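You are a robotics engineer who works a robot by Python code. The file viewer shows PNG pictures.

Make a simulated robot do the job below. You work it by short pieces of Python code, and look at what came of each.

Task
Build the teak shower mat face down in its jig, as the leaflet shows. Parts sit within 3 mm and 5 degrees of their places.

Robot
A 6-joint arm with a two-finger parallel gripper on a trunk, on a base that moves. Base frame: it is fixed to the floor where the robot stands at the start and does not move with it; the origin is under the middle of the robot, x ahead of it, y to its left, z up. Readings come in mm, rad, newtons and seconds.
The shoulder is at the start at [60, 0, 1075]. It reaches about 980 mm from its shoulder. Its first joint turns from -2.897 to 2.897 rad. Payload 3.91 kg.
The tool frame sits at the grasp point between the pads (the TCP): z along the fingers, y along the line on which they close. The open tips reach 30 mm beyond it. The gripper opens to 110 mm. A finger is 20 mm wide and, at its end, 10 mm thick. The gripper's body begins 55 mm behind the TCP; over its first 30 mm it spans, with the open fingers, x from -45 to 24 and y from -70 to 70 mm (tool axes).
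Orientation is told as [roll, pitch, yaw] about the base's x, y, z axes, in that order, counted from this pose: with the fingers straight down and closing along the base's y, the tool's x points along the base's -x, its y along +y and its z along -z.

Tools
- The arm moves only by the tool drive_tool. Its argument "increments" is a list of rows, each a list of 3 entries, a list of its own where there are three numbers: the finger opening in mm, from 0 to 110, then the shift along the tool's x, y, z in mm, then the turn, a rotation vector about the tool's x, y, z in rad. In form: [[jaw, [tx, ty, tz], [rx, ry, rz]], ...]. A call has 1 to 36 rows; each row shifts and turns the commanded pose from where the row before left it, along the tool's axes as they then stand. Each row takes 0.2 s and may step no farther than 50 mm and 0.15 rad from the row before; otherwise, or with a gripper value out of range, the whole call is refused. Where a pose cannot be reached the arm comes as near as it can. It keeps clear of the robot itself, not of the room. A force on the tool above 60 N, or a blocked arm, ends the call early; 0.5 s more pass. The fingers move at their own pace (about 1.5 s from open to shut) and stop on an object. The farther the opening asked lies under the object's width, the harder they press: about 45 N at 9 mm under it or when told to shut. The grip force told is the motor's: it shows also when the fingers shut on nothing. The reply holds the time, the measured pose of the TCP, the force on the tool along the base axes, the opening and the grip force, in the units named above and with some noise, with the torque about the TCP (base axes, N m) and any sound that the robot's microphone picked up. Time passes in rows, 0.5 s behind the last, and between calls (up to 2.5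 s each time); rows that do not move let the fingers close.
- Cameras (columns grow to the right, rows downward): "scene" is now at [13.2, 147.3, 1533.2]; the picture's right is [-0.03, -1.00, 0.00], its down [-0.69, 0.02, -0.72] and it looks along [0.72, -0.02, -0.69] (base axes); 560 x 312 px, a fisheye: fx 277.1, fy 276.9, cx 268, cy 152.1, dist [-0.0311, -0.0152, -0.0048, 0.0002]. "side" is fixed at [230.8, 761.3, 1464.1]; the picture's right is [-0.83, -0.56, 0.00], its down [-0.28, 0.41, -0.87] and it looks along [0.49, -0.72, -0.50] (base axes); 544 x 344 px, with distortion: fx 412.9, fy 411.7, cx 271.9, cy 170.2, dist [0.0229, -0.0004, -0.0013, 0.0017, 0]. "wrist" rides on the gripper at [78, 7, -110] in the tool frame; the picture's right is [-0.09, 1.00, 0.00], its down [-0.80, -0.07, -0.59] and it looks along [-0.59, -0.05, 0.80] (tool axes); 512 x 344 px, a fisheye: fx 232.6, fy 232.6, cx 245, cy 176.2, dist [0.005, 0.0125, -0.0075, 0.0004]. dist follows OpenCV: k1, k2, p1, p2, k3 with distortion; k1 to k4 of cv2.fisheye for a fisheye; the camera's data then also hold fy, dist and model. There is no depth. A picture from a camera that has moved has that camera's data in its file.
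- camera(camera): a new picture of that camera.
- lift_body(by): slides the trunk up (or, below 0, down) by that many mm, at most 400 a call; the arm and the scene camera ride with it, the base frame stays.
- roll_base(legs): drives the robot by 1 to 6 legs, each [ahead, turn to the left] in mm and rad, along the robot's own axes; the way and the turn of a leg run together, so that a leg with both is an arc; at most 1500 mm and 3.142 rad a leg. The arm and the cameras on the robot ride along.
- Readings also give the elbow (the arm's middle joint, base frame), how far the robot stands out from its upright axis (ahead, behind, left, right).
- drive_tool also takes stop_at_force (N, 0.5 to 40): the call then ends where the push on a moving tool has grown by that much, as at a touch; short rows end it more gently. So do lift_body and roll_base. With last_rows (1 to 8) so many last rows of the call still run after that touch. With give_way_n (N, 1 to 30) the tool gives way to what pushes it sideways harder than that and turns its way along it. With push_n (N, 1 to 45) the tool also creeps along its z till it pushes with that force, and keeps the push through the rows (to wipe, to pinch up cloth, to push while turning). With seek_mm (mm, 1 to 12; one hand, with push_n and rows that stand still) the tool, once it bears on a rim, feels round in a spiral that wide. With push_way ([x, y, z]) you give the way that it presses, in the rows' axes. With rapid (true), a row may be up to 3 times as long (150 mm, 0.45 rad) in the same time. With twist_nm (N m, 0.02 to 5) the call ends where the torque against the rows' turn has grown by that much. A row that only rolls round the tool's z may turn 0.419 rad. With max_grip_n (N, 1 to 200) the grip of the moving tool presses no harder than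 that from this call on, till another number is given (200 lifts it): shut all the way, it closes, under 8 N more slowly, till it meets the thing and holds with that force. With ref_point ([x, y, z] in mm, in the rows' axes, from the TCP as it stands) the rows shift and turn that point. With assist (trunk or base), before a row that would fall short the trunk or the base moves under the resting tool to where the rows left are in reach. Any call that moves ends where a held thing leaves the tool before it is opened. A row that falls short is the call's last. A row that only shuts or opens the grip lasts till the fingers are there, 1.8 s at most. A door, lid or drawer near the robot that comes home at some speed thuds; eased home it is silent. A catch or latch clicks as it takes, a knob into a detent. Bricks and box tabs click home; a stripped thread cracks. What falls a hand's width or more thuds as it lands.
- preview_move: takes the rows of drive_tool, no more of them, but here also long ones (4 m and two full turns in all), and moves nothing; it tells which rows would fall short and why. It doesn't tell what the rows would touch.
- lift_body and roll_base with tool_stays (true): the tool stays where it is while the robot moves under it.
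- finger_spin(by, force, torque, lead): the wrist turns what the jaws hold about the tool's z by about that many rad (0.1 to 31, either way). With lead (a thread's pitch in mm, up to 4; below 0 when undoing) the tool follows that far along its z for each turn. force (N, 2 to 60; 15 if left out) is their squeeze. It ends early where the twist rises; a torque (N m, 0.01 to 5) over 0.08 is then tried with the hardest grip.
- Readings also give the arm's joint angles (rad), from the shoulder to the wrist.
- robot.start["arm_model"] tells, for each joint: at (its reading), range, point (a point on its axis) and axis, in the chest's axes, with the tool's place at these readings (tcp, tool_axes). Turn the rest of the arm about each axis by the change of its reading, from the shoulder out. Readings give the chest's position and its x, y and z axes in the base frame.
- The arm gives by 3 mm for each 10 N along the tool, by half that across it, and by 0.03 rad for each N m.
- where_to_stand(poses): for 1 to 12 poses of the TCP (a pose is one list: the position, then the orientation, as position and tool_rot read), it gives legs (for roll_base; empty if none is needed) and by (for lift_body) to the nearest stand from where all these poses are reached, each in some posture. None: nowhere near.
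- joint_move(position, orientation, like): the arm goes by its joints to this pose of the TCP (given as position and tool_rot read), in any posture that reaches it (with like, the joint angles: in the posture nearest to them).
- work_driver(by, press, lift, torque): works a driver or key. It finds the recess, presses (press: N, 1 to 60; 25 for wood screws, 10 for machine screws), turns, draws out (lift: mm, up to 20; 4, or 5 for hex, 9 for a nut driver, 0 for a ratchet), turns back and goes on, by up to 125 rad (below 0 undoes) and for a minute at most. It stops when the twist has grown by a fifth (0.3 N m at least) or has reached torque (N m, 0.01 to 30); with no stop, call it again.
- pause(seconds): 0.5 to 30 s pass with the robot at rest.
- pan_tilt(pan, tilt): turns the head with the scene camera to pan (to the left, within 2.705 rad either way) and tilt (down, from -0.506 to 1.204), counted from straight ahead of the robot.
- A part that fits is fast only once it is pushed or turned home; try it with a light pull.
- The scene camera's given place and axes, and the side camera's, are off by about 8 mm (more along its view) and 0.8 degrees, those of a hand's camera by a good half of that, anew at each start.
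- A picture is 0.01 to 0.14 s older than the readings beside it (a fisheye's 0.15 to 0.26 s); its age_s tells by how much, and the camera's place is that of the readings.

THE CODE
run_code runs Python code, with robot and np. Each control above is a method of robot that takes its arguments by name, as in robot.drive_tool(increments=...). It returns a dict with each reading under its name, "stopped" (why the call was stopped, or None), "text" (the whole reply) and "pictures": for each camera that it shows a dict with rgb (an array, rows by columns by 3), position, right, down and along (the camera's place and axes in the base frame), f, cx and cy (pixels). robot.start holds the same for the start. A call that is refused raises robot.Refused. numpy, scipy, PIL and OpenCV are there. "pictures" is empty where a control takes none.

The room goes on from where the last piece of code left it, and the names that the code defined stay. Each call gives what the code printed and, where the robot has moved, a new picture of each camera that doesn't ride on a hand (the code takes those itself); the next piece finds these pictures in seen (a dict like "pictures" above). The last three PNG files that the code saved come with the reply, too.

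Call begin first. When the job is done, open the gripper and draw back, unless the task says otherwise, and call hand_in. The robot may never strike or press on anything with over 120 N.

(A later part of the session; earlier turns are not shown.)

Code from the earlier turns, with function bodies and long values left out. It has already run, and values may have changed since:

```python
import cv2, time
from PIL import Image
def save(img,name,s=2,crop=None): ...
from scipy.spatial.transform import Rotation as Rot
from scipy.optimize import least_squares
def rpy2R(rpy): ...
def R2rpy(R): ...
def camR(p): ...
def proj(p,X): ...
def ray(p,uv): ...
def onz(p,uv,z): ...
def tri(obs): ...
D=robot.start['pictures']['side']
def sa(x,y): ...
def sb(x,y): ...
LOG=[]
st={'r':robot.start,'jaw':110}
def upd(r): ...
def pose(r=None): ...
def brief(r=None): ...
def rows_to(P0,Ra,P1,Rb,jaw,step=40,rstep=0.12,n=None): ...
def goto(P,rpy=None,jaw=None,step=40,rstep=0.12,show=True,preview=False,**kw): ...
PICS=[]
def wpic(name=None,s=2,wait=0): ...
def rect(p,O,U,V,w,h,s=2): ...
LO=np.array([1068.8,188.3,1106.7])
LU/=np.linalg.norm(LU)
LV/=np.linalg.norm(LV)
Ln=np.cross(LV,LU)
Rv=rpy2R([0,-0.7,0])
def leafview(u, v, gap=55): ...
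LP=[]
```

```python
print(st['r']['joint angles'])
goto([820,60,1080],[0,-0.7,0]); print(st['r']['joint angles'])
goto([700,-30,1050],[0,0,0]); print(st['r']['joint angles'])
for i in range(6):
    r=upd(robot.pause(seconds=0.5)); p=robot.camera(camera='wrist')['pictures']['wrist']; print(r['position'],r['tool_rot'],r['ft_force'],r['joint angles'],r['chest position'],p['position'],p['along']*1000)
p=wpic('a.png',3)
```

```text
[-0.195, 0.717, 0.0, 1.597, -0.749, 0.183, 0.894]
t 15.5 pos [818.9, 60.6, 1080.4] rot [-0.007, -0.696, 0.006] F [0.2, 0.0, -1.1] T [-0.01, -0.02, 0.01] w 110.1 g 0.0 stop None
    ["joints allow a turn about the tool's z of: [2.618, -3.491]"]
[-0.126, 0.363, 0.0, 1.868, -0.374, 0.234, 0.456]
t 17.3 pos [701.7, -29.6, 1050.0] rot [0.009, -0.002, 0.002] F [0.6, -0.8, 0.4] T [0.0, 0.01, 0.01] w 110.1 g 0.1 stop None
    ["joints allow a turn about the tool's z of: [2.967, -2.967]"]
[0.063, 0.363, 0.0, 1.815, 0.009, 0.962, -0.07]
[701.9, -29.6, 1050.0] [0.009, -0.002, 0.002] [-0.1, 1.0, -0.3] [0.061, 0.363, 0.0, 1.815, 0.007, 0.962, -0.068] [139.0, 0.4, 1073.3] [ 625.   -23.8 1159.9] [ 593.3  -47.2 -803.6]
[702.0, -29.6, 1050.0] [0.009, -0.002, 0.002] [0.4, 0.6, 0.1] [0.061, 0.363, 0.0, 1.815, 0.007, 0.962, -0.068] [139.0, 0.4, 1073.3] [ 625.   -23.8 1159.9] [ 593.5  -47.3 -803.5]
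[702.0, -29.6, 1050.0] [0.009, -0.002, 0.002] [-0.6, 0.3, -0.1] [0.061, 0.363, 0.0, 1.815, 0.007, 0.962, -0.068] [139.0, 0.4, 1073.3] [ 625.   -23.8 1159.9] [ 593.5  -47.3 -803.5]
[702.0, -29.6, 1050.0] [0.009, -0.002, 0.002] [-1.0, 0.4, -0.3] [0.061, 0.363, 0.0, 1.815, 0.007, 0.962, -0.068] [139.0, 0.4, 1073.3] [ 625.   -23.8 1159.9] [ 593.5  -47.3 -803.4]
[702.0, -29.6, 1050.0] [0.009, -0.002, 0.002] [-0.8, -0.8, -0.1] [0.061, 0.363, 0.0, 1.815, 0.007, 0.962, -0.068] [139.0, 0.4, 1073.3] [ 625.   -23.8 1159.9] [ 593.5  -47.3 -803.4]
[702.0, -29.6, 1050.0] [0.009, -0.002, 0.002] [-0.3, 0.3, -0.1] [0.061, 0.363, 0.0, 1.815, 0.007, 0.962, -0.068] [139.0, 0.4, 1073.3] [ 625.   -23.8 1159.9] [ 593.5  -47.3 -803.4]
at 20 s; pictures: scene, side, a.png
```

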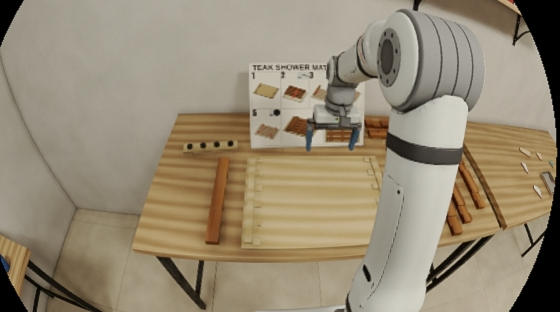

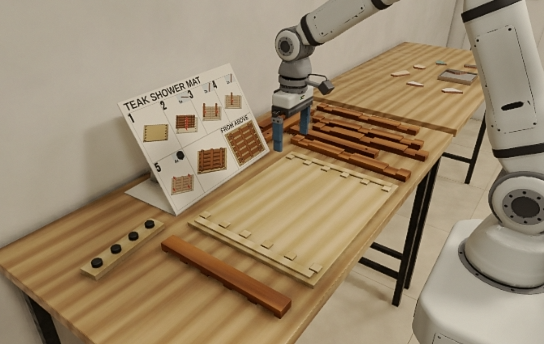

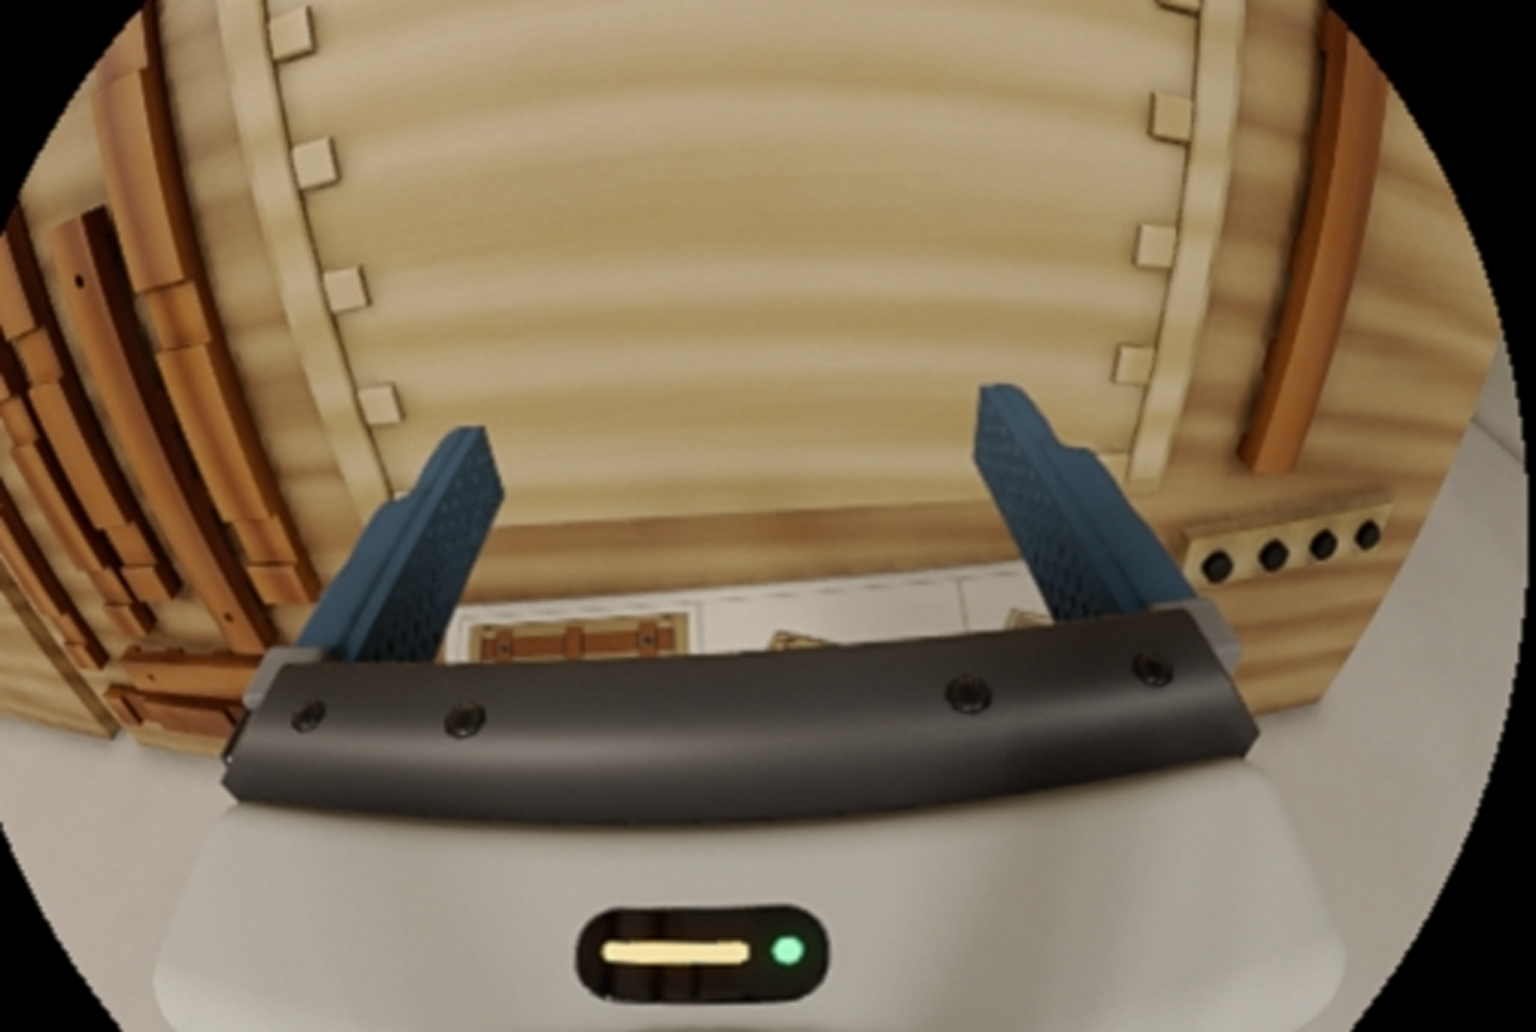

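```python
def raw(rows,**kw):
    r=upd(robot.drive_tool(increments=rows,**kw)); return r
Z=[0,0,0]
def pr(r): print(r['position'],r['tool_rot'],r['joint angles'],r['chest position'])
pr(raw([[110,Z,Z]]*2))
pr(raw([[110,Z,Z]]*2))
for i in range(3): pr(raw([[110,[1,0,0],Z]]))
for i in range(3): pr(raw([[110,[-1,0,0],Z]]))
for i in range(3): pr(raw([[110,[0,1,0],Z]]))
for i in range(3): pr(raw([[110,[0,-1,0],Z]]))
for i in range(3): pr(raw([[110,Z,[0.003,0,0]]]))
for i in range(3): pr(raw([[110,Z,[0,0,0.003]]]))
for i in range(3): pr(raw([[110,Z,[0,0,-0.003]]]))
```

```text
[702.0, -29.6, 1050.0] [0.009, -0.002, 0.002] [0.061, 0.363, 0.0, 1.815, 0.007, 0.962, -0.068] [139.0, 0.4, 1073.3]
[702.0, -29.6, 1050.0] [0.009, -0.002, 0.002] [0.061, 0.363, 0.0, 1.815, 0.007, 0.962, -0.068] [139.0, 0.4, 1073.3]
[701.0, -29.8, 1050.5] [0.004, -0.002, 0.001] [0.061, 0.361, 0.0, 1.819, 0.007, 0.96, -0.068] [138.9, 0.4, 1073.3]
[700.3, -30.5, 1049.8] [0.004, -0.002, 0.001] [0.061, 0.36, 0.0, 1.82, 0.007, 0.958, -0.068] [138.9, 0.4, 1073.3]
[698.8, -29.8, 1049.5] [0.004, -0.002, 0.003] [0.061, 0.358, 0.0, 1.824, 0.007, 0.958, -0.068] [138.9, 0.4, 1073.3]
[699.6, -29.2, 1048.3] [0.004, -0.002, 0.003] [0.061, 0.361, 0.0, 1.82, 0.007, 0.958, -0.068] [139.1, 0.4, 1073.3]
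[699.4, -29.1, 1048.4] [0.004, -0.002, 0.003] [0.061, 0.361, 0.0, 1.82, 0.007, 0.958, -0.068] [138.9, 0.4, 1073.3]
[702.1, -29.9, 1050.3] [0.004, -0.002, 0.001] [0.061, 0.363, 0.0, 1.815, 0.007, 0.96, -0.068] [138.9, 0.4, 1073.4]
[702.5, -28.8, 1049.5] [0.004, -0.002, 0.003] [0.059, 0.365, 0.0, 1.815, 0.007, 0.96, -0.066] [139.0, 0.5, 1073.3]
[702.6, -28.4, 1049.2] [0.004, -0.002, 0.001] [0.058, 0.365, 0.0, 1.815, 0.007, 0.96, -0.065] [139.0, 0.4, 1073.3]
[702.1, -25.3, 1049.0] [0.004, -0.002, 0.001] [0.056, 0.365, 0.0, 1.815, 0.007, 0.96, -0.063] [139.0, 0.5, 1073.3]
[702.6, -27.1, 1050.5] [0.008, -0.002, 0.003] [0.058, 0.365, 0.0, 1.813, 0.007, 0.962, -0.065] [139.0, 0.4, 1073.3]
[701.6, -28.7, 1050.4] [0.008, -0.002, 0.003] [0.059, 0.363, 0.0, 1.817, 0.007, 0.96, -0.066] [138.9, 0.4, 1073.3]
[701.9, -30.4, 1049.8] [0.008, -0.002, 0.003] [0.063, 0.365, 0.0, 1.817, 0.007, 0.96, -0.07] [139.0, 0.4, 1073.3]
[702.6, -29.9, 1050.6] [-0.002, -0.001, 0.002] [0.058, 0.363, 0.0, 1.815, -0.003, 0.962, -0.059] [138.9, 0.4, 1073.3]
[702.7, -29.8, 1050.4] [-0.002, -0.001, 0.004] [0.058, 0.365, 0.0, 1.815, -0.003, 0.962, -0.059] [139.0, 0.4, 1073.3]
[702.7, -29.8, 1050.4] [0.0, -0.001, 0.004] [0.058, 0.365, 0.0, 1.815, -0.003, 0.962, -0.059] [139.0, 0.4, 1073.3]
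[702.4, -29.9, 1049.2] [-0.009, -0.001, -0.005] [0.056, 0.365, 0.0, 1.813, -0.009, 0.96, -0.047] [138.9, 0.4, 1073.3]
[702.5, -30.0, 1049.2] [-0.007, -0.001, -0.005] [0.056, 0.365, 0.0, 1.813, -0.009, 0.96, -0.047] [139.0, 0.5, 1073.3]
[702.6, -30.1, 1049.0] [-0.007, -0.002, -0.009] [0.056, 0.367, 0.0, 1.813, -0.009, 0.96, -0.04] [138.9, 0.4, 1073.3]
[702.9, -30.1, 1049.6] [-0.007, -0.002, -0.011] [0.056, 0.367, 0.0, 1.812, -0.009, 0.962, -0.038] [139.0, 0.4, 1073.3]
[702.0, -30.0, 1049.5] [-0.008, -0.001, -0.005] [0.056, 0.365, 0.0, 1.815, -0.009, 0.96, -0.047] [138.9, 0.4, 1073.3]
[702.0, -30.0, 1049.5] [-0.008, -0.001, -0.005] [0.056, 0.365, 0.0, 1.815, -0.009, 0.96, -0.047] [139.0, 0.4, 1073.3]
at 31 s; pictures: scene, side
```

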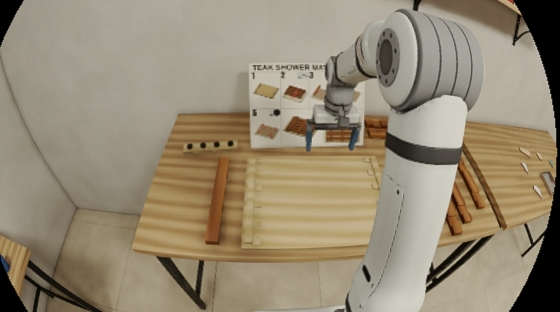

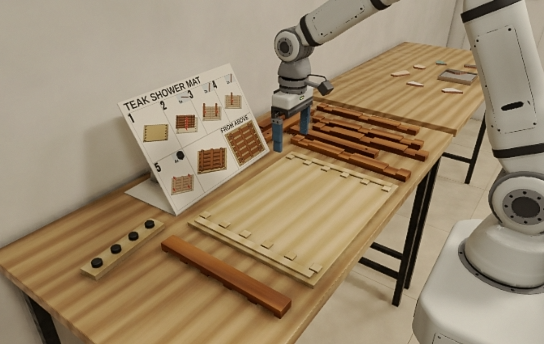

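```python
AM=robot.start['arm_model']
def fk(q,r):
    T=np.eye(4)
    for i in range(7):
        ax=np.array(AM['axis'][i],float)
        if np.linalg.norm(ax)<.5: continue
        ax/=np.linalg.norm(ax); pt=np.array(AM['point'][i]); Rr=Rot.from_rotvec(ax*(q[i]-AM['at'][i])).as_matrix()
        M=np.eye(4);M[:3,:3]=Rr;M[:3,3]=pt-Rr@pt;T=T@M
    P=T[:3,:3]@np.array(AM['tcp'])+T[:3,3]; R=T[:3,:3]@np.array(AM['tool_axes']).T
    C=np.array(r['chest axes']).T
    return C@P+np.array(r['chest position']),C@R
for r in LOG[-26:]+LOG[:16:2]:
    P,R=fk(r['joint angles'],r); print(np.array(r['position'])-P,(np.array(r['tool_rot'])-R2rpy(R))*1000)
# nominal camera in tool frame
for p in PICS:
    P,R=p['tcp']; print(R.T@(p['position']-P),Rot.from_matrix(R.T@camR(p)).as_rotvec()*1000)
```

```text
[ 0.78 -0.52  1.16] [ 3.45 -0.09 -1.28]
[ 0.78 -0.52  1.16] [ 3.45 -0.09 -1.28]
[ 0.78 -0.52  1.16] [ 3.45 -0.09 -1.28]
[ 0.78 -0.52  1.16] [ 3.45 -0.09 -1.28]
[ 0.78 -0.52  1.16] [ 3.45 -0.09 -1.28]
[ 0.96 -0.78  1.95] [-1.55 -0.09 -2.26]
[ 0.21 -1.48  1.08] [-1.41  1.91 -2.25]
[ 0.2  -0.87  1.07] [-1.54 -0.09 -0.25]
[-0.66 -0.18  0.19] [-1.47  0.71 -0.25]
[-0.66 -0.08  0.18] [-1.47  0.91 -0.25]
[ 0.57 -0.79  1.36] [-1.42  1.91 -2.26]
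[ 0.86 -0.8   1.72] [-1.45 -0.2  -0.26]
[ 0.94 -0.8   1.42] [-1.45 -0.2  -2.26]
[0.38 1.2  1.22] [-1.46 -0.21 -2.26]
[0.57 0.52 2.01] [ 2.44 -0.1  -0.28]
[ 0.78 -0.64  2.21] [ 2.45 -0.1  -0.26]
[ 1.15 -0.34  2.67] [ 2.33 -2.17 -0.26]
[ 1.49 -0.65  1.76] [ 0.63  0.39 -1.  ]
[ 1.54 -0.55  2.57] [ 0.51 -1.61  1.  ]
[ 1.54 -0.55  2.57] [ 2.51 -1.61  1.  ]
[ 0.16 -0.58  0.71] [-1.37  2.17 -1.44]
[ 0.16 -0.78  0.71] [ 0.73  2.17 -1.44]
[ 0.41 -0.78  1.52] [ 0.51 -0.78  1.56]
[ 0.64 -0.78  1.85] [ 0.48 -1.86  1.57]
[ 0.53 -0.72  1.66] [-0.48  0.17 -1.44]
[ 0.43 -0.72  1.72] [-0.48  0.07 -1.44]
[-0.56 -0.15 -0.69] [ 0.47 -0.05  0.72]
[-0.86 -1.67  1.93] [ 1.81  0.12 -0.62]
[ 0.56 -0.9   1.05] [ 2.17 -0.78 -3.39]
[ 1.41 -1.63 -0.09] [ 0.99  1.79 -0.78]
[ 0.45 -0.4   1.87] [-1.    0.46  0.43]
[ 1.29 -0.97  1.  ] [-1.13  0.71  1.  ]
[-0.06 -0.09  1.16] [ 2.81 -0.56 -2.66]
[-0.67 -1.05  0.9 ] [ 1.95  0.27 -1.65]
[  78.08    5.7  -111.7 ] [-482.56 -525.99 1595.72]
[  76.94    5.08 -108.44] [-481.17 -526.85 1597.09]
[  76.53    7.68 -110.07] [-481.52 -529.05 1596.36]
[  77.7     8.09 -110.29] [-481.21 -528.59 1595.47]
[  78.13    7.56 -110.22] [-480.25 -525.92 1597.7 ]
[  78.18    5.05 -110.32] [-480.91 -528.63 1597.18]
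[  76.7     5.85 -109.6 ] [-481.09 -527.4  1596.04]
[  76.77    6.94 -110.  ] [-478.08 -529.31 1594.97]
at 31 s; pictures: none, as the robot has not moved
```

```python
def top(p,x0,x1,y0,y1,z,s=2,grid=50,col=(0,255,255)):
    # image up = +x, image left = +y
    im=rect(p,[x1,y1,z],[0,-1,0],[-1,0,0],y1-y0,x1-x0,s).copy()
    if grid:
        for x in np.arange(np.ceil(x0/grid)*grid,x1,grid):
            v=int((x1-x)*s); cv2.line(im,(0,v),(8,v),col,1); cv2.putText(im,str(int(x)),(10,v+4),0,0.4,col,1)
            for y in np.arange(np.ceil(y0/grid)*grid,y1,grid):
                u=int((y1-y)*s); cv2.circle(im,(u,v),1,col,-1)
        for y in np.arange(np.ceil(y0/grid)*grid,y1,grid):
            u=int((y1-y)*s); cv2.line(im,(u,0),(u,8),col,1); cv2.putText(im,str(int(y)),(u-15,20),0,0.4,col,1)
    return im
def sv(im,n): Image.fromarray(im).save(n)
goto([650,150,1050],[0,0,0])
upd(robot.pan_tilt(pan=-0.55,tilt=0.8)); upd(robot.pause(seconds=0.5))
ps=robot.camera(camera='scene')['pictures']['scene']
sv(top(ps,420,1250,-800,550,850,1.2),'a.png')
sv(top(D,420,1250,-800,550,850,1.2),'b.png')
```

```text
t 33.4 pos [649.9, 151.9, 1048.8] rot [0.0, -0.001, 0.007] F [-0.6, -0.2, -0.2] T [-0.04, -0.01, 0.02] w 110.1 g 0.1 stop None
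    ["joints allow a turn about the tool's z of: [2.618, -3.316]"]
at 35 s; pictures: scene, side, a.png, b.png
```

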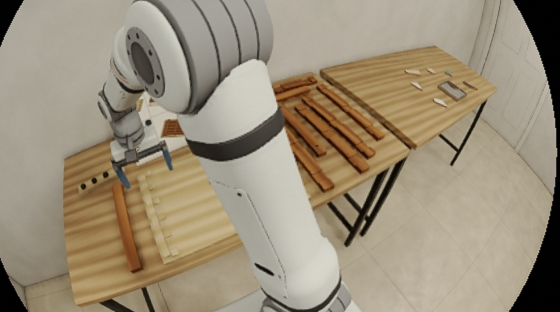

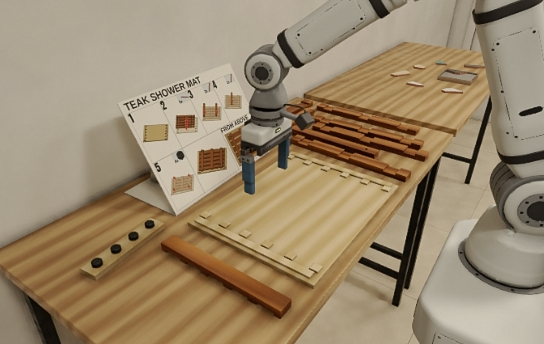

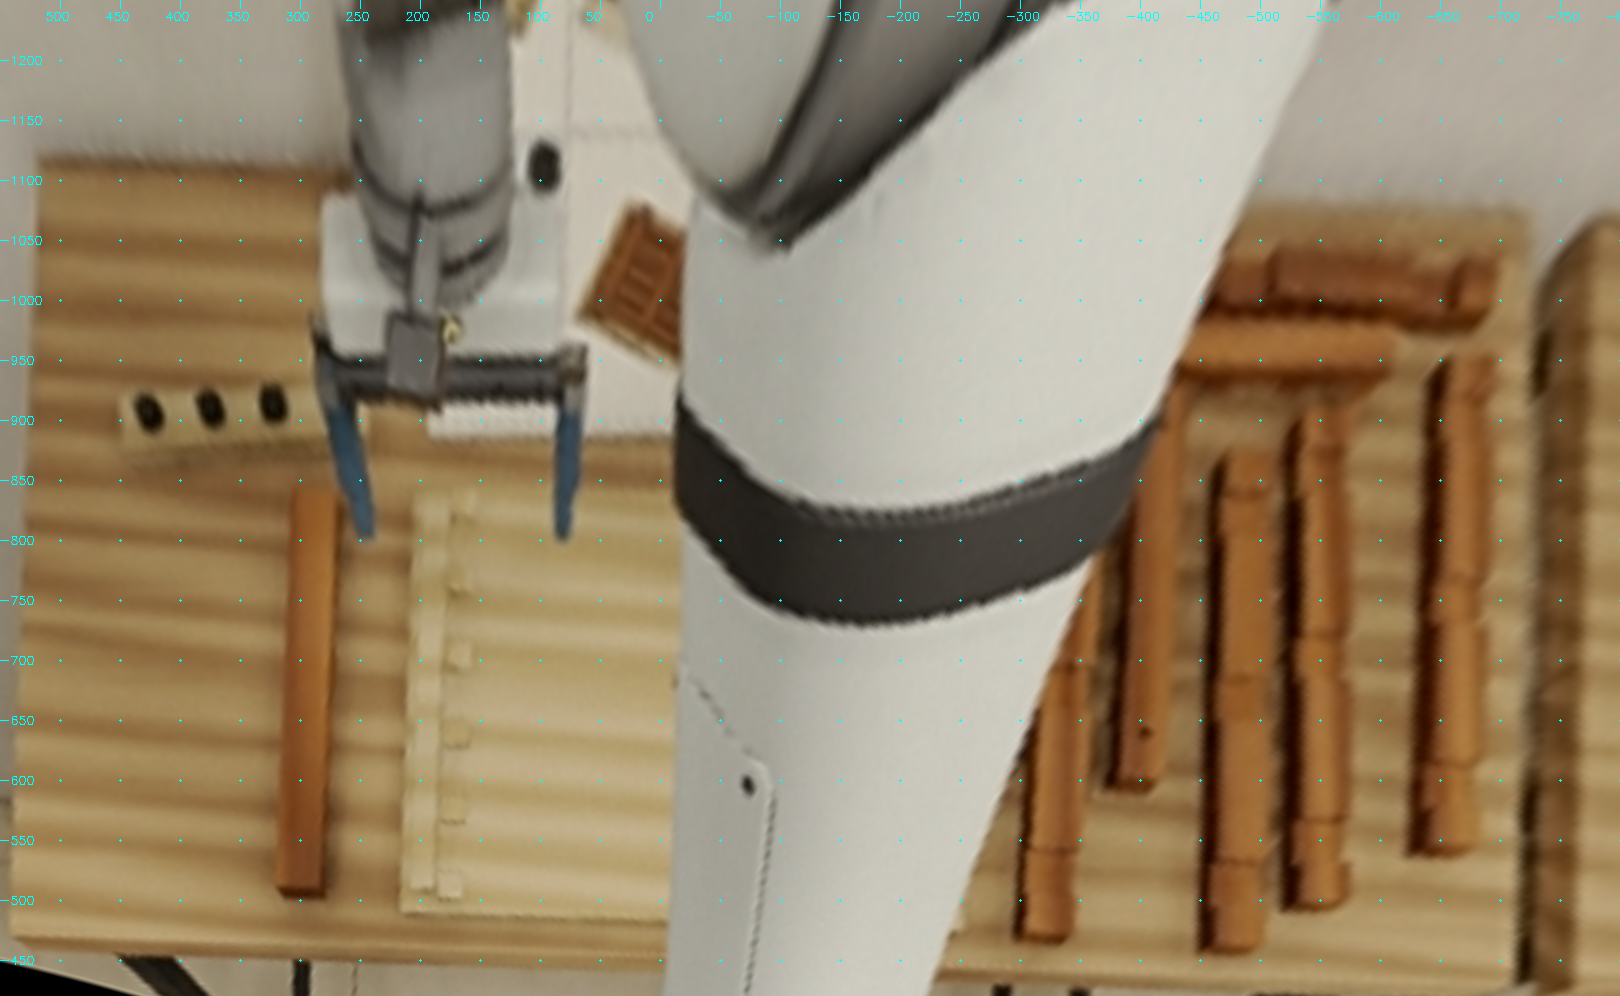

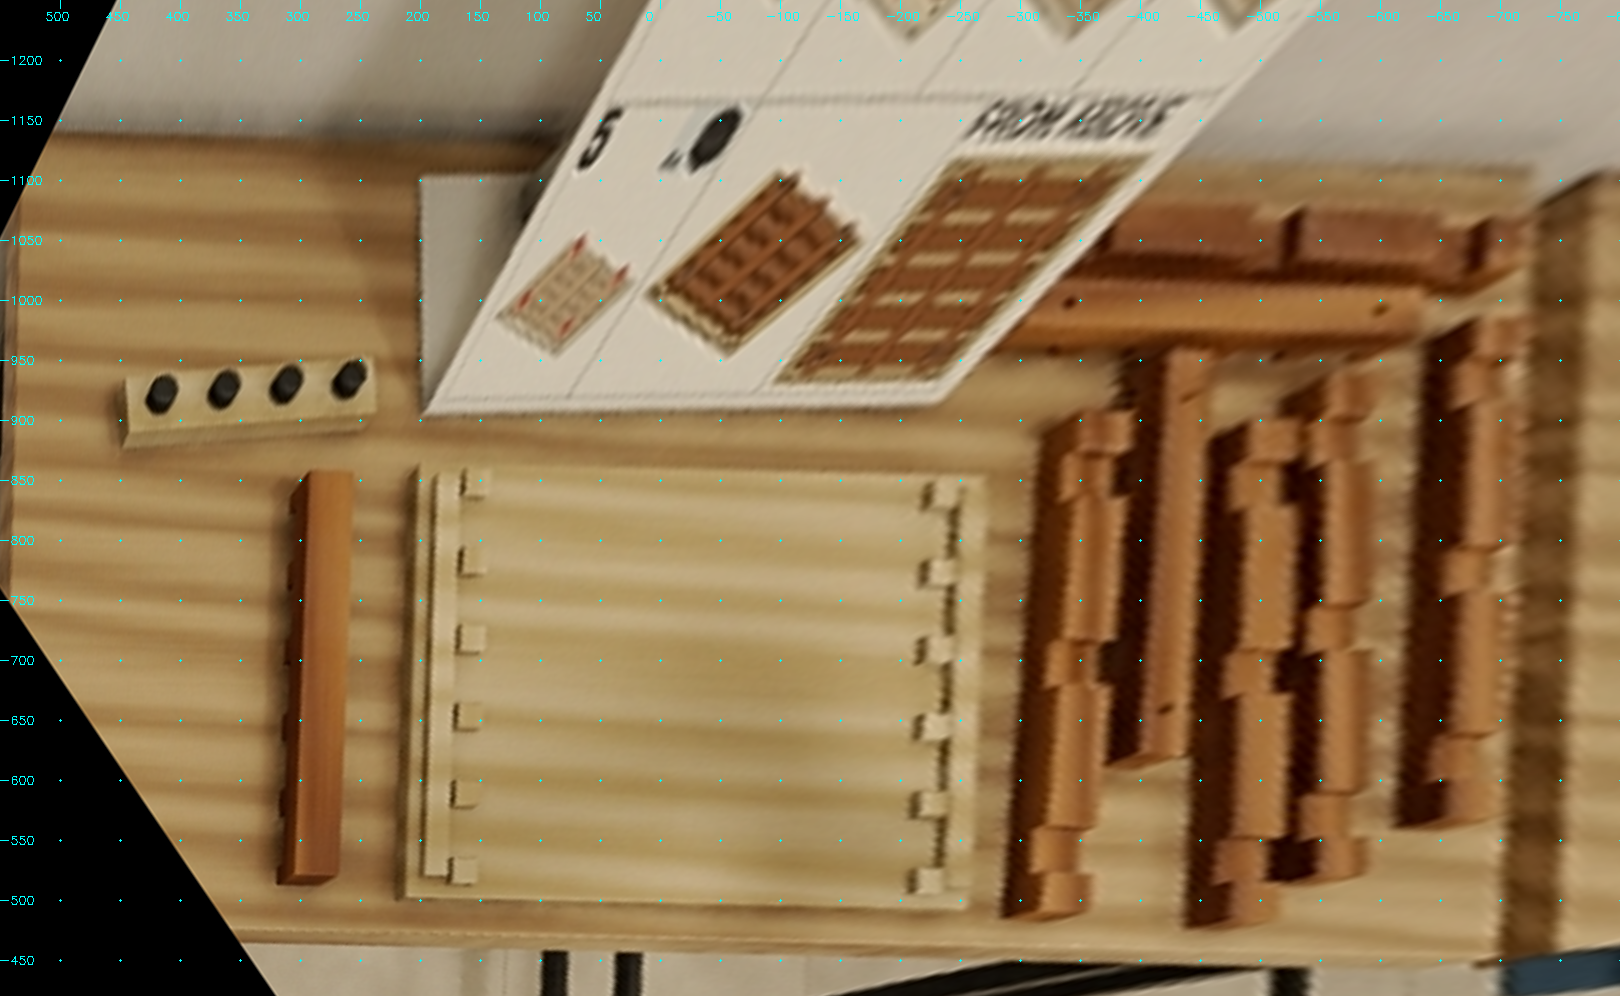

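```python
upd(robot.pan_tilt(pan=0,tilt=0.85))
CAL=[]
views=[([830,60,1040],[0,-0.35,0]),([850,60,1040],[0,-0.35,-0.9]),([860,20,1040],[0.3,-0.1,-1.57]),([850,-80,1040],[0.2,-0.3,-0.6]),([860,-130,1060],[0,-0.3,0]),([850,-130,1040],[0,-0.35,0.9]),([860,-90,1040],[-0.3,-0.1,1.57]),([850,0,1020],[-0.2,-0.3,0.6]),([860,-30,1000],[0,0,0]),([780,-30,1100],[0,-0.4,0])]
for P,o in views:
    goto(P,o,show=False); p=wpic(wait=0.5); p['r']=st['r']; CAL.append(p); print(st['r']['position'],st['r']['tool_rot'],st['r']['joint angles'],st['r']['stopped'])
ims=[p['rgb'] for p in CAL]
sv(np.vstack([np.hstack(ims[0:3]),np.hstack(ims[3:6]),np.hstack(ims[6:9])]),'a.png')
```

```text
[830.3, 59.0, 1041.7] [0.003, -0.346, -0.002] [-0.103, 0.52, 0.0, 1.623, -0.052, 0.651, 0.14] None
[848.4, 60.4, 1041.1] [0.003, -0.355, -0.906] [-0.188, 0.648, 0.0, 1.408, -0.386, 0.953, 1.297] None
[859.5, 19.8, 1039.9] [0.299, -0.101, -1.563] [-0.065, 0.609, 0.0, 1.468, -0.164, 0.775, 1.714] None
[850.4, -79.6, 1038.4] [0.202, -0.299, -0.605] [0.14, 0.574, 0.0, 1.541, 0.08, 0.67, 0.379] None
[859.7, -132.3, 1060.8] [0.0, -0.302, 0.0] [0.216, 0.62, 0.0, 1.386, 0.086, 0.841, -0.265] None
[850.6, -128.8, 1039.7] [-0.004, -0.351, 0.902] [0.295, 0.691, 0.0, 1.328, 0.382, 1.019, -1.379] None
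[860.9, -90.5, 1041.9] [-0.296, -0.1, 1.567] [0.182, 0.63, 0.0, 1.428, 0.201, 0.817, -1.852] None
[849.6, -0.5, 1018.6] [-0.204, -0.298, 0.605] [0.0, 0.579, 0.0, 1.592, -0.003, 0.611, -0.571] None
[858.5, -29.9, 999.3] [0.002, -0.001, 0.0] [0.045, 0.787, 0.0, 1.229, 0.003, 1.126, -0.045] None
[780.6, -30.6, 1100.1] [0.004, -0.399, -0.001] [0.061, 0.325, 0.0, 1.77, 0.044, 0.649, -0.089] None
at 61 s; pictures: scene, side, a.png
```

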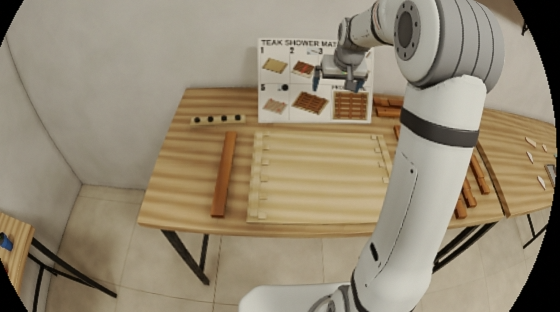

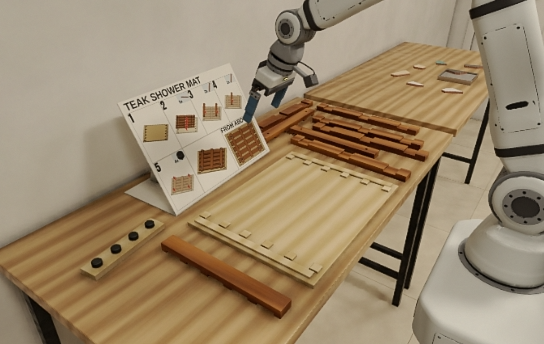

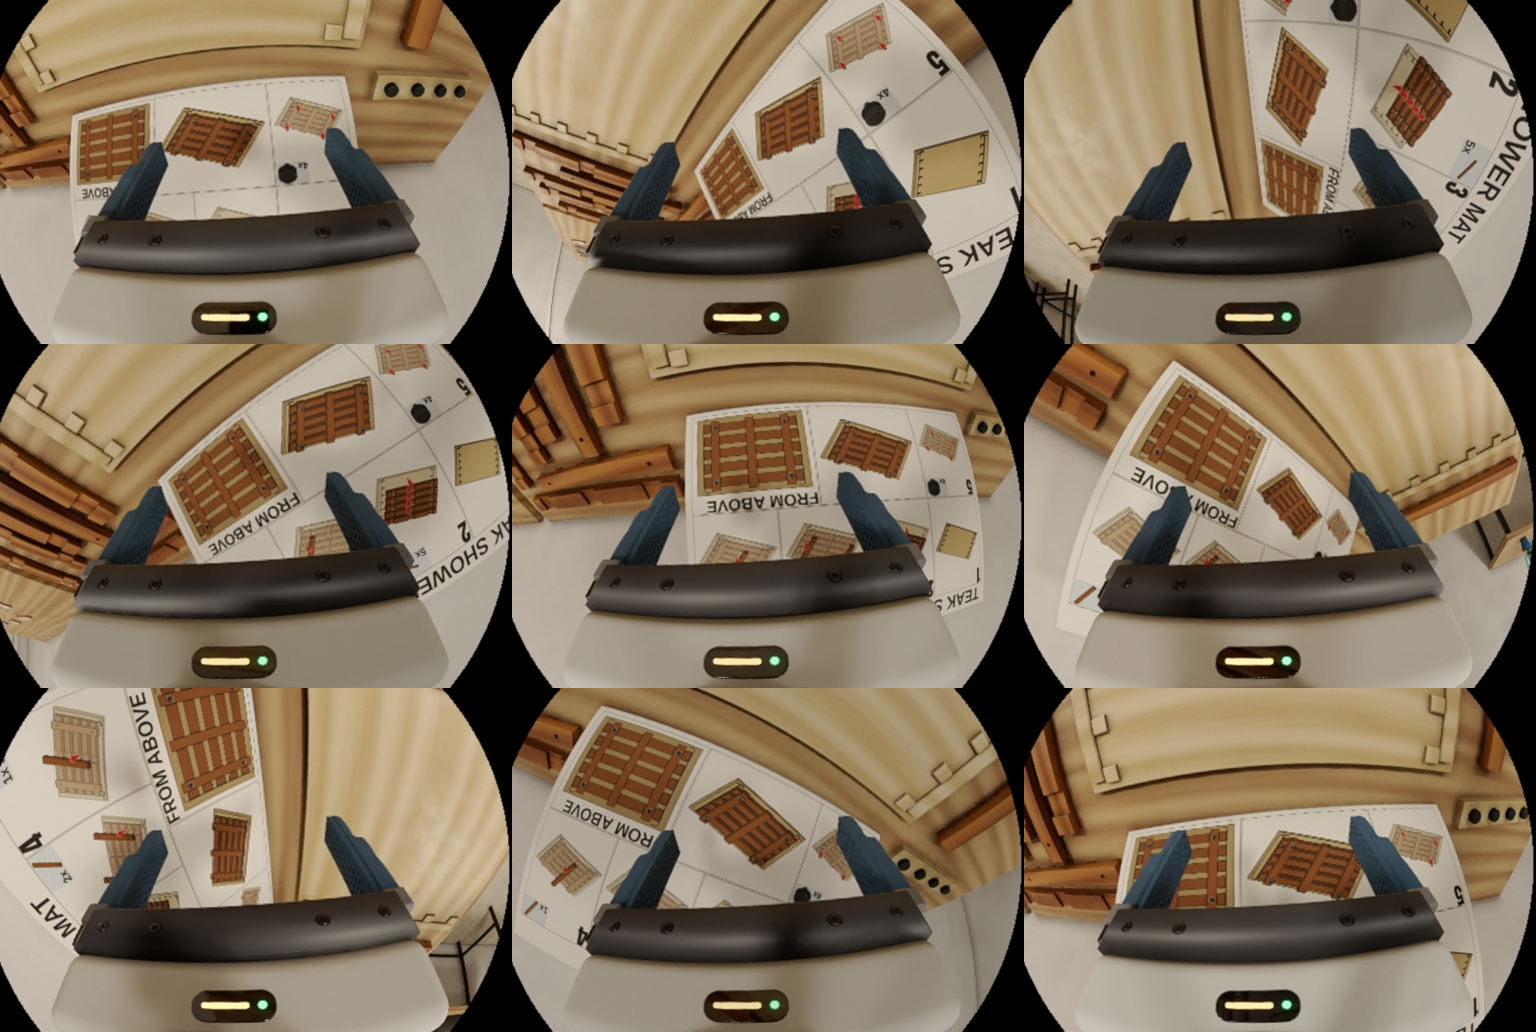

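```python
H,W=344,512
GM=np.ones((H,W),np.uint8)*255
cv2.fillPoly(GM,[np.array([(66,344),(70,250),(80,212),(95,210),(125,163),(150,138),(165,138),(172,165),(150,216),(345,203),(321,155),(323,124),(342,124),(358,145),(370,147),(398,197),(412,200),(424,245),(455,320),(455,344)])],0)
yy,xx=np.mgrid[:H,:W]; GM[np.hypot(xx-245,yy-176)>255]=0; GM[:2]=0; GM[:,:2]=0; GM[255:,:]=0
VIEWS=CAL+LP+[PICS[0]]
s=1.2
def rectm(p,O,U,V,w,h,s):
    im=rect(p,O,U,V,w,h,s); q=dict(p); q['rgb']=GM; m=rect(q,O,U,V,w,h,s)>250
    return cv2.cvtColor(im,cv2.COLOR_RGB2GRAY).astype(np.float32),m
RV=[rectm(p,LO,LU,LV,440,312,s) for p in VIEWS]
hw=14; sr=12
pts=[];obs=[]
def subpix(res):
    _,mx,_,(x,y)=cv2.minMaxLoc(res)
    if x<1 or y<1 or x>=res.shape[1]-1 or y>=res.shape[0]-1: return None
    g=np.array([res[y,x+1]-res[y,x-1],res[y+1,x]-res[y-1,x]])/2
    hxy=(res[y+1,x+1]+res[y-1,x-1]-res[y+1,x-1]-res[y-1,x+1])/4
    Hh=np.array([[res[y,x+1]+res[y,x-1]-2*mx,hxy],[hxy,res[y+1,x]+res[y-1,x]-2*mx]])
    if np.linalg.eigvalsh(Hh).max()>-0.008: return None
    d=-np.linalg.solve(Hh,g)
    if abs(d).max()>1: return None
    return x+d[0],y+d[1],mx
taken=[]
for ref in [4,7,1,5,16,2,6,9]:
    g,m=RV[ref]; g=cv2.GaussianBlur(g,(0,0),1.0)
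    me=cv2.erode(m.astype(np.uint8),np.ones((2*hw+3,2*hw+3)),borderValue=0,borderType=cv2.BORDER_CONSTANT)
    cs=cv2.goodFeaturesToTrack(g,80,0.03,14,mask=me,blockSize=9)
    for c in cs[:,0]:
        x,y=int(c[0]),int(c[1])
        if any(np.hypot(x-a,y-b)<14 for a,b in taken): continue
        T=g[y-hw:y+hw+1,x-hw:x+hw+1]; o=[]
        for j,(g2,m2) in enumerate(RV):
            a,b,c_,d=y-hw-sr,y+hw+sr+1,x-hw-sr,x+hw+sr+1
            if a<0 or c_<0 or b>g.shape[0] or d>g.shape[1]: continue
            res=cv2.matchTemplate(cv2.GaussianBlur(g2,(0,0),1.0)[a:b,c_:d],T,cv2.TM_CCOEFF_NORMED); sp=subpix(res)
            if sp is None or sp[2]<0.9: continue
            u,v=x+sp[0]-sr,y+sp[1]-sr
            if not m2[int(v)-hw:int(v)+hw+1,int(u)-hw:int(u)+hw+1].all(): continue
            o.append((j,proj(VIEWS[j],LO+LU*u/s+LV*v/s)[0]))
        if len(o)>=4:
            taken.append((x,y)); pts.append((x/s,y/s))
            for j,uv in o: obs.append((len(pts)-1,j,uv))
print(len(pts),len(obs),np.bincount([o[1] for o in obs]))
```

```text
74 345 [ 1 10  9 54 24 19 17 47 22 43  5  1  1 14 20 14 44]
at 61 s; pictures: none, as the robot has not moved
```

```python
from scipy.sparse import lil_matrix
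oi=np.array([o[0] for o in obs]);oj=np.array([o[1] for o in obs]);ouv=np.array([o[2] for o in obs])
# nominal mount
Cn=np.mean([p['tcp'][1].T@(p['position']-p['tcp'][0]) for p in PICS],0)
Rn=Rot.from_matrix([p['tcp'][1].T@camR(p) for p in PICS]).mean().as_matrix()
print(Cn,Rn)
def fish(c,p=PICS[0]):
    d=p['dist'];r=np.hypot(c[:,0],c[:,1])+1e-12; th=np.arctan2(r,c[:,2])
    td=th*(1+d[0]*th**2+d[1]*th**4+d[2]*th**6+d[3]*th**8)
    return np.c_[p['f']*c[:,0]/r*td+p['cx'],p['fy']*c[:,1]/r*td+p['cy']]
def toolpose(p,mode):
    if mode=='tcp': return p['tcp']
    R=camR(p)@Rn.T; P=p['position']-R@Cn
    if mode=='cam': return P,R
    return (P+p['tcp'][0])/2,Rot.from_matrix([R,p['tcp'][1]]).mean().as_matrix()
def BA(mode,sp=0.7,sr_=0.002):
    TP=[toolpose(p,mode) for p in VIEWS]; nv=len(VIEWS);npt=len(pts)
    P=np.array([t[0] for t in TP]);R=np.array([t[1] for t in TP])
    def unpack(x): return x[:6],x[6:9],x[9:9+6*nv].reshape(nv,6),x[9+6*nv:].reshape(npt,2)
    def f(x):
        m,pl,dv,uv=unpack(x)
        X=LO+uv[:,:1]*LU+uv[:,1:]*LV+np.outer(pl[0]+pl[1]*uv[:,0]/100+pl[2]*uv[:,1]/100,Ln)
        Rt=Rot.from_rotvec(dv[:,3:]/1000).as_matrix()@R
        Pc=P+dv[:,:3]+Rt@(Cn+m[:3]); Rc=Rt@Rot.from_rotvec(m[3:]/1000).as_matrix()@Rn
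        c=np.einsum('ni,nij->nj',X[oi]-Pc[oj],Rc[oj])
        return np.r_[((fish(c)-ouv)/0.2).ravel(),(dv[:,:3]/sp).ravel(),(dv[:,3:]/sr_/1000).ravel()]
    x0=np.r_[np.zeros(9+6*nv),np.array(pts).ravel()]
    so=least_squares(f,x0,loss='soft_l1',max_nfev=30)
    m,pl,dv,uv=unpack(so.x); res=f(so.x)[:2*len(obs)]*0.2
    cov=np.linalg.inv(so.jac.T@so.jac)
    print(mode,'mount',m,'+-',np.sqrt(np.diag(cov))[:6],'plane',pl,'rms',np.sqrt(np.mean(res**2)),'med',np.median(abs(res)),'dv std',dv.std(0))
    return m,dv
t0=time.time()
out={k:BA(k) for k in ['cam','tcp']}
print(out['cam'][1]); print(time.time()-t0)
```

```text
[  77.27    6.91 -109.91] [[-0.09 -0.8  -0.59]
 [ 1.   -0.07 -0.05]
 [ 0.   -0.59  0.8 ]]
cam mount [-2.62 -0.52  3.87 -1.62 -1.95  1.9 ] +- [1.07 1.22 4.28 3.1  3.41 5.14] plane [ 4.2   0.47 -1.37] rms 2.062721823523663 med 0.10546835015259148 dv std [4.72 4.55 5.95 1.8  1.29 1.34]
tcp mount [-1.98 -0.41  2.6  -2.25 -2.05  1.61] +- [1.5  1.32 4.98 3.21 3.85 5.51] plane [ 5.    0.49 -1.18] rms 2.05279422610507 med 0.09977258362599173 dv std [4.85 4.27 5.89 1.93 1.35 1.47]
[[  4.78   4.02   2.38   0.49  -1.41   1.12]
 [ -3.35  -1.95  -1.88  -0.18   0.89   0.23]
 [  0.04  -4.15   6.44  -3.27  -0.68   1.88]
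 [ -0.63  -0.19   3.47  -3.78  -2.73   1.99]
 [ -0.13   3.13  -8.27   0.49   2.76  -2.66]
 [ -1.44  -6.1   -8.14  -2.08   1.41  -2.77]
 [  0.62  -4.86  -4.21  -0.84   0.23  -1.57]
 [ -1.89  -0.13   0.11   1.09   0.44   0.46]
 [  3.99   2.93   1.18  -0.31  -1.27   1.41]
 [-11.36   2.43  12.29  -0.34   0.75  -0.91]
 [  8.88   8.19   2.95  -0.42  -0.95   0.76]
 [  5.8   -7.07   6.45  -0.69  -0.85  -0.2 ]
 [ -0.44  -4.07  -0.39  -0.53  -0.08  -0.12]
 [  4.52  -4.57  -0.98   4.17  -0.73  -0.66]
 [  4.36   3.8  -12.34   2.19   0.15   0.11]
 [ -6.01  -8.78  -5.19   0.25   0.71  -0.8 ]
 [ -2.5    0.62   2.1   -1.23   1.71   0.1 ]]
8.393912315368652
at 61 s; pictures: none, as the robot has not moved
```

```python
def GN(f,x0,iters=15,wfun=None,eps=1e-3):
    x=x0.copy()
    for it in range(iters):
        r=f(x); J=np.empty((len(r),len(x)))
        for k in range(len(x)):
            d=np.zeros(len(x));d[k]=eps;J[:,k]=(f(x+d)-r)/eps
        w=wfun(r,it) if wfun else np.ones(len(r))
        A=J.T@(J*w[:,None])+1e-6*np.eye(len(x)); dx=-np.linalg.solve(A,J.T@(w*r)); x+=dx
    return x,np.linalg.inv(A),w
def BA(mode,sp=0.7,sr_=0.002):
    TP=[toolpose(p,mode) for p in VIEWS]; nv=len(VIEWS);npt=len(pts)
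    P=np.array([t[0] for t in TP]);R=np.array([t[1] for t in TP]); n=len(obs)
    def unpack(x): return x[:6],x[6:9],x[9:9+6*nv].reshape(nv,6),x[9+6*nv:].reshape(npt,2)
    def f(x):
        m,pl,dv,uv=unpack(x)
        X=LO+uv[:,:1]*LU+uv[:,1:]*LV+np.outer(pl[0]+pl[1]*uv[:,0]/100+pl[2]*uv[:,1]/100,Ln)
        Rt=Rot.from_rotvec(dv[:,3:]/1000).as_matrix()@R
        Pc=P+dv[:,:3]+Rt@(Cn+m[:3]); Rc=Rt@Rot.from_rotvec(m[3:]/1000).as_matrix()@Rn
        c=np.einsum('ni,nij->nj',X[oi]-Pc[oj],Rc[oj])
        return np.r_[((fish(c)-ouv)/0.2).ravel(),(dv[:,:3]/sp).ravel(),(dv[:,3:]/sr_/1000).ravel()]
    def wf(r,it):
        w=np.ones(len(r)); e=np.hypot(r[:2*n:2],r[1:2*n:2]); c=max(2,30*0.6**it)
        w[:2*n]=np.repeat(1/(1+(e/c)**2)**2,2)*(min(1,(3/c)**2)); return w
    x,cov,w=GN(f,np.r_[np.zeros(9+6*nv),np.array(pts).ravel()],14,wf)
    m,pl,dv,uv=unpack(x); res=f(x)[:2*n]*0.2
    print(mode,'mount',m,'+-',np.sqrt(np.diag(cov))[:6],'plane',pl,'inl',np.mean(w[:2*n]>.2),'med',np.median(abs(res)),'dv std',dv.std(0))
    return m,dv,pl,uv
out={k:BA(k) for k in ['cam','tcp']}
print(out['cam'][1])
sv(np.vstack([np.hstack([RV[j][0] for j in js]) for js in [(0,1,2),(4,5,6),(9,14,16)]]).astype(np.uint8),'a.png')
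```

```text
cam mount [-2.33  0.24  0.01 -3.49 -5.58 -6.99] +- [0.73 0.79 1.29 2.47 2.34 4.34] plane [32.15  0.72  0.08] inl 0.663768115942029 med 0.06547056953209562 dv std [0.41 0.35 0.5  0.59 1.32 0.57]
tcp mount [ -4.68   2.48  -7.05  -8.76 -11.6    0.54] +- [0.69 0.79 1.27 2.6  2.16 3.29] plane [31.13 -2.06 -2.61] inl 0.6608695652173913 med 0.07733927221691772 dv std [0.95 0.84 0.86 0.58 1.05 1.59]
[[ 0.   -0.    0.   -0.   -0.   -0.  ]
 [-0.06 -0.02 -0.02  0.01  0.07 -0.1 ]
 [ 0.07  0.02  0.01  0.01 -0.07  0.09]
 [-0.13 -0.29 -0.3  -1.73 -1.96  1.2 ]
 [-0.03  0.24  0.08 -0.12  0.    0.63]
 [-0.39  0.75 -0.1   0.51  0.5   0.68]
 [ 0.21 -0.52 -0.04  0.17 -0.32 -1.08]
 [ 0.83 -0.61 -0.21 -0.31 -0.76  0.42]
 [ 0.1   0.69 -0.63 -0.37  0.06  0.65]
 [ 0.07 -0.08  1.46  0.13 -1.62 -0.79]
 [ 0.    0.05  0.03  0.04 -0.    0.01]
 [ 0.01  0.    0.01  0.   -0.01 -0.  ]
 [ 0.    0.    0.    0.   -0.   -0.  ]
 [ 0.16 -0.47  0.07 -0.29 -0.11 -0.05]
 [ 0.46  0.11  0.66  0.58 -0.27 -0.35]
 [-0.   -0.    0.   -0.   -0.   -0.  ]
 [-1.31  0.12 -1.03  1.4   4.69 -0.89]]
at 61 s; pictures: a.png
```

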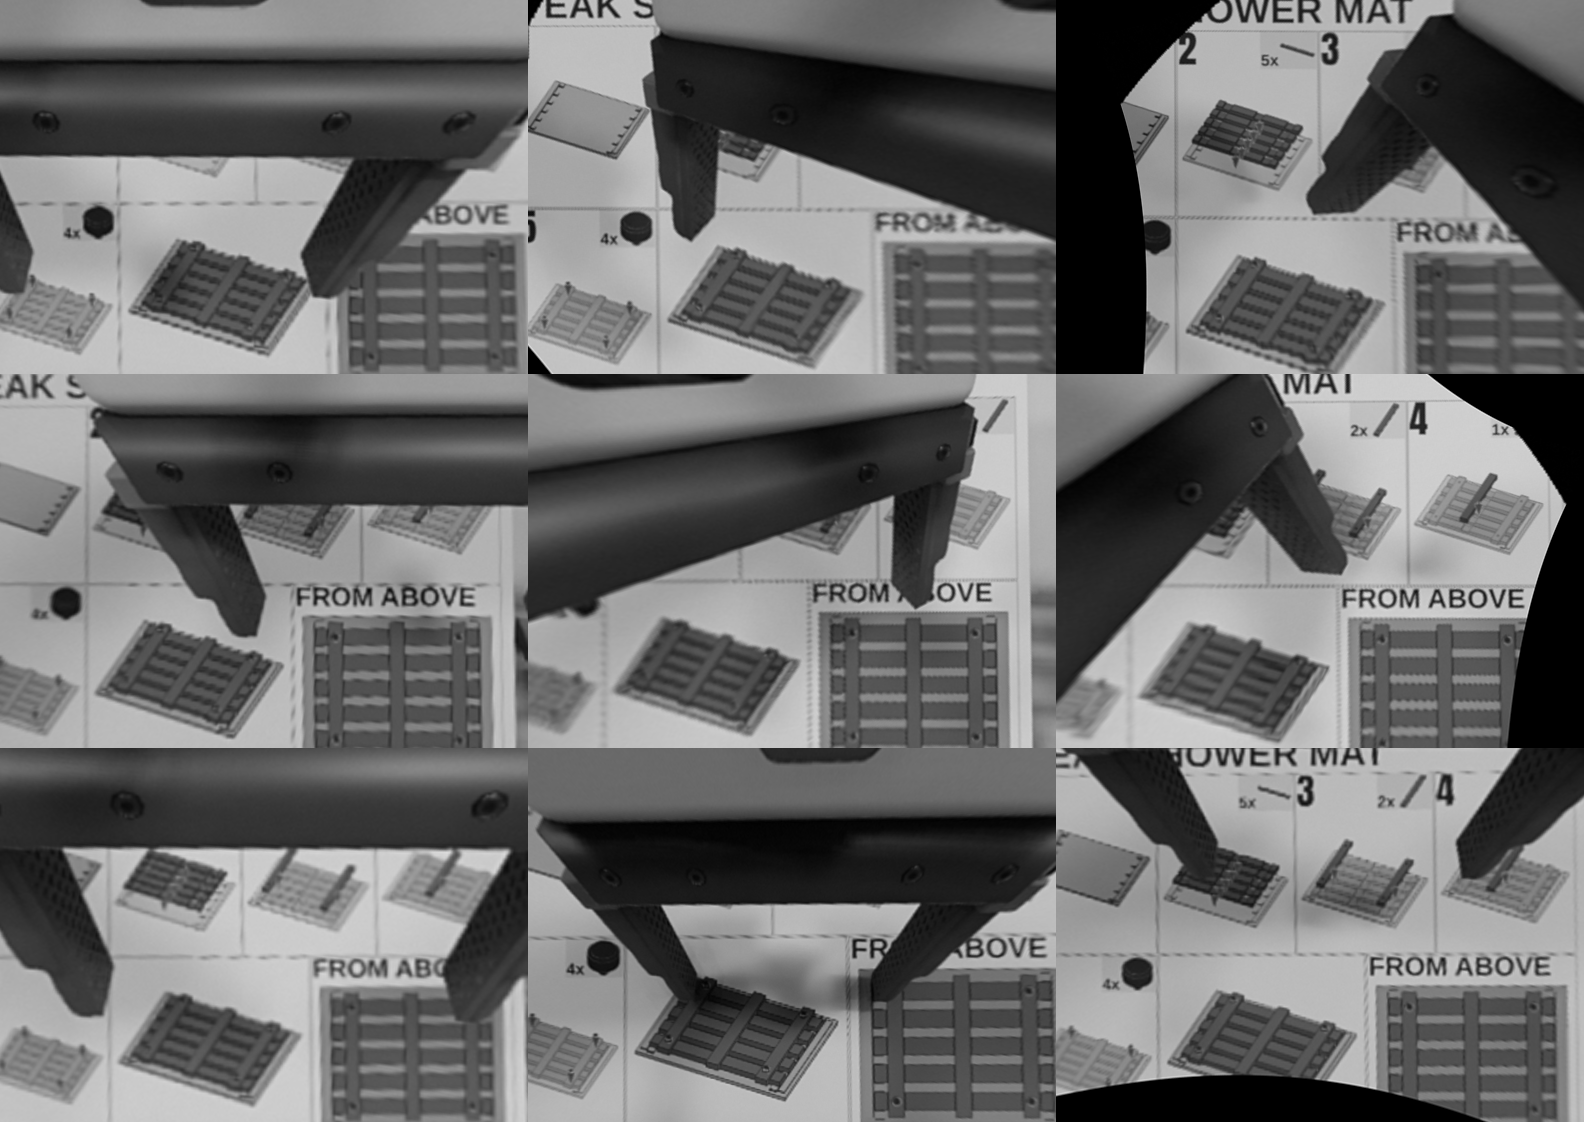

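```python
def replane(pl):
    global LO,LU,LV,Ln
    LO=LO+pl[0]*Ln; LU=LU+pl[1]/100*Ln; LV=LV+pl[2]/100*Ln
    LU/=np.linalg.norm(LU); LV-=LU*(LU@LV); LV/=np.linalg.norm(LV); Ln=np.cross(LV,LU)
def match(sr=12):
    global RV,pts,obs,oi,oj,ouv
    RV=[rectm(p,LO,LU,LV,440,312,s) for p in VIEWS]
    GB=[cv2.GaussianBlur(g,(0,0),1.0) for g,m in RV]
    pts=[];obs=[];taken=[]
    for ref in [16,4,7,1,5,2,6,9,0]:
        g=GB[ref];m=RV[ref][1]
        me=cv2.erode(m.astype(np.uint8),np.ones((2*hw+3,2*hw+3)),borderValue=0,borderType=cv2.BORDER_CONSTANT)
        me[int(295*s):]=0; me[:,int(415*s):]=0
        cs=cv2.goodFeaturesToTrack(g,80,0.03,14,mask=me,blockSize=9)
        for c in cs[:,0]:
            x,y=int(c[0]),int(c[1])
            if any(np.hypot(x-a,y-b)<14 for a,b in taken): continue
            T=g[y-hw:y+hw+1,x-hw:x+hw+1]; o=[]
            for j,(g2,m2) in enumerate(RV):
                a,b,c_,d=y-hw-sr,y+hw+sr+1,x-hw-sr,x+hw+sr+1
                if a<0 or c_<0 or b>g.shape[0] or d>g.shape[1]: continue
                res=cv2.matchTemplate(GB[j][a:b,c_:d],T,cv2.TM_CCOEFF_NORMED); sp=subpix(res)
                if sp is None or sp[2]<0.92: continue
                u,v=x+sp[0]-sr,y+sp[1]-sr
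                if not m2[int(v)-hw:int(v)+hw+1,int(u)-hw:int(u)+hw+1].all(): continue
                o.append((j,proj(VIEWS[j],LO+LU*u/s+LV*v/s)[0]))
            if len(o)>=4:
                taken.append((x,y)); pts.append((x/s,y/s))
                for j,uv in o: obs.append((len(pts)-1,j,uv))
    oi=np.array([o[0] for o in obs]);oj=np.array([o[1] for o in obs]);ouv=np.array([o[2] for o in obs])
    print(len(pts),len(obs),np.bincount(oj))
replane(out['cam'][2]); match(8)
out={k:BA(k) for k in ['cam','tcp','avg']}
print(out['cam'][1]); print(LO,LU,LV)
```

```text
119 992 [58 61 59 89 90 64 58 72 28 73 54 40 25 50 52 30 89]
cam mount [-2.48  0.73  2.5  -2.81 -6.85  0.16] +- [0.42 0.38 0.82 0.95 0.91 1.51] plane [-1.68  0.44  1.05] inl 0.9919354838709677 med 0.04258130756358014 dv std [0.74 0.61 0.53 0.96 2.42 1.05]
tcp mount [-1.67  1.35  1.42 -4.01 -6.33 -1.46] +- [0.42 0.38 0.82 0.95 0.91 1.5 ] plane [-0.75  0.24  1.12] inl 0.9929435483870968 med 0.04207661687628672 dv std [1.06 0.64 0.56 0.7  2.44 1.25]
avg mount [-2.08  1.04  1.96 -3.41 -6.59 -0.65] +- [0.42 0.38 0.82 0.95 0.91 1.51] plane [-1.21  0.34  1.08] inl 0.9919354838709677 med 0.04204054874747243 dv std [0.8  0.48 0.46 0.76 2.41 0.94]
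[[ 0.1  -0.16 -0.33 -0.45  0.43 -1.  ]
 [-0.06 -0.74 -0.79 -0.47  0.26 -0.73]
 [-0.58  0.18 -0.12 -2.05 -1.29  1.81]
 [-0.72 -0.1  -0.18 -0.21 -1.46  1.65]
 [ 0.16 -0.11  0.42 -1.51  0.51  0.25]
 [-0.15  0.31  0.26  2.56 -0.61  1.89]
 [-0.14 -1.22  0.42  0.49 -0.14 -0.06]
 [ 0.67 -0.6   0.18  0.18 -1.32  0.41]
 [ 0.49  1.09 -0.55 -0.28 -0.07 -0.99]
 [ 0.55  0.38  0.9  -0.02 -1.36 -1.14]
 [-0.83  0.81  0.41  0.25  0.7   0.43]
 [-0.31 -0.18 -0.62 -0.37  0.47  0.49]
 [-0.09 -0.03 -0.06  0.86 -0.16  0.56]
 [ 0.86 -0.59  0.06 -0.29 -2.18 -1.4 ]
 [ 1.03  1.07  0.7   0.08 -0.18  0.03]
 [ 0.98  0.27  0.43  0.3  -0.6  -1.08]
 [-1.97 -0.37 -1.14  0.88  9.26 -1.14]]
[1040.76  187.49 1122.41] [ 0.02 -1.   -0.  ] [-0.49 -0.01 -0.87]
at 61 s; pictures: none, as the robot has not moved
```

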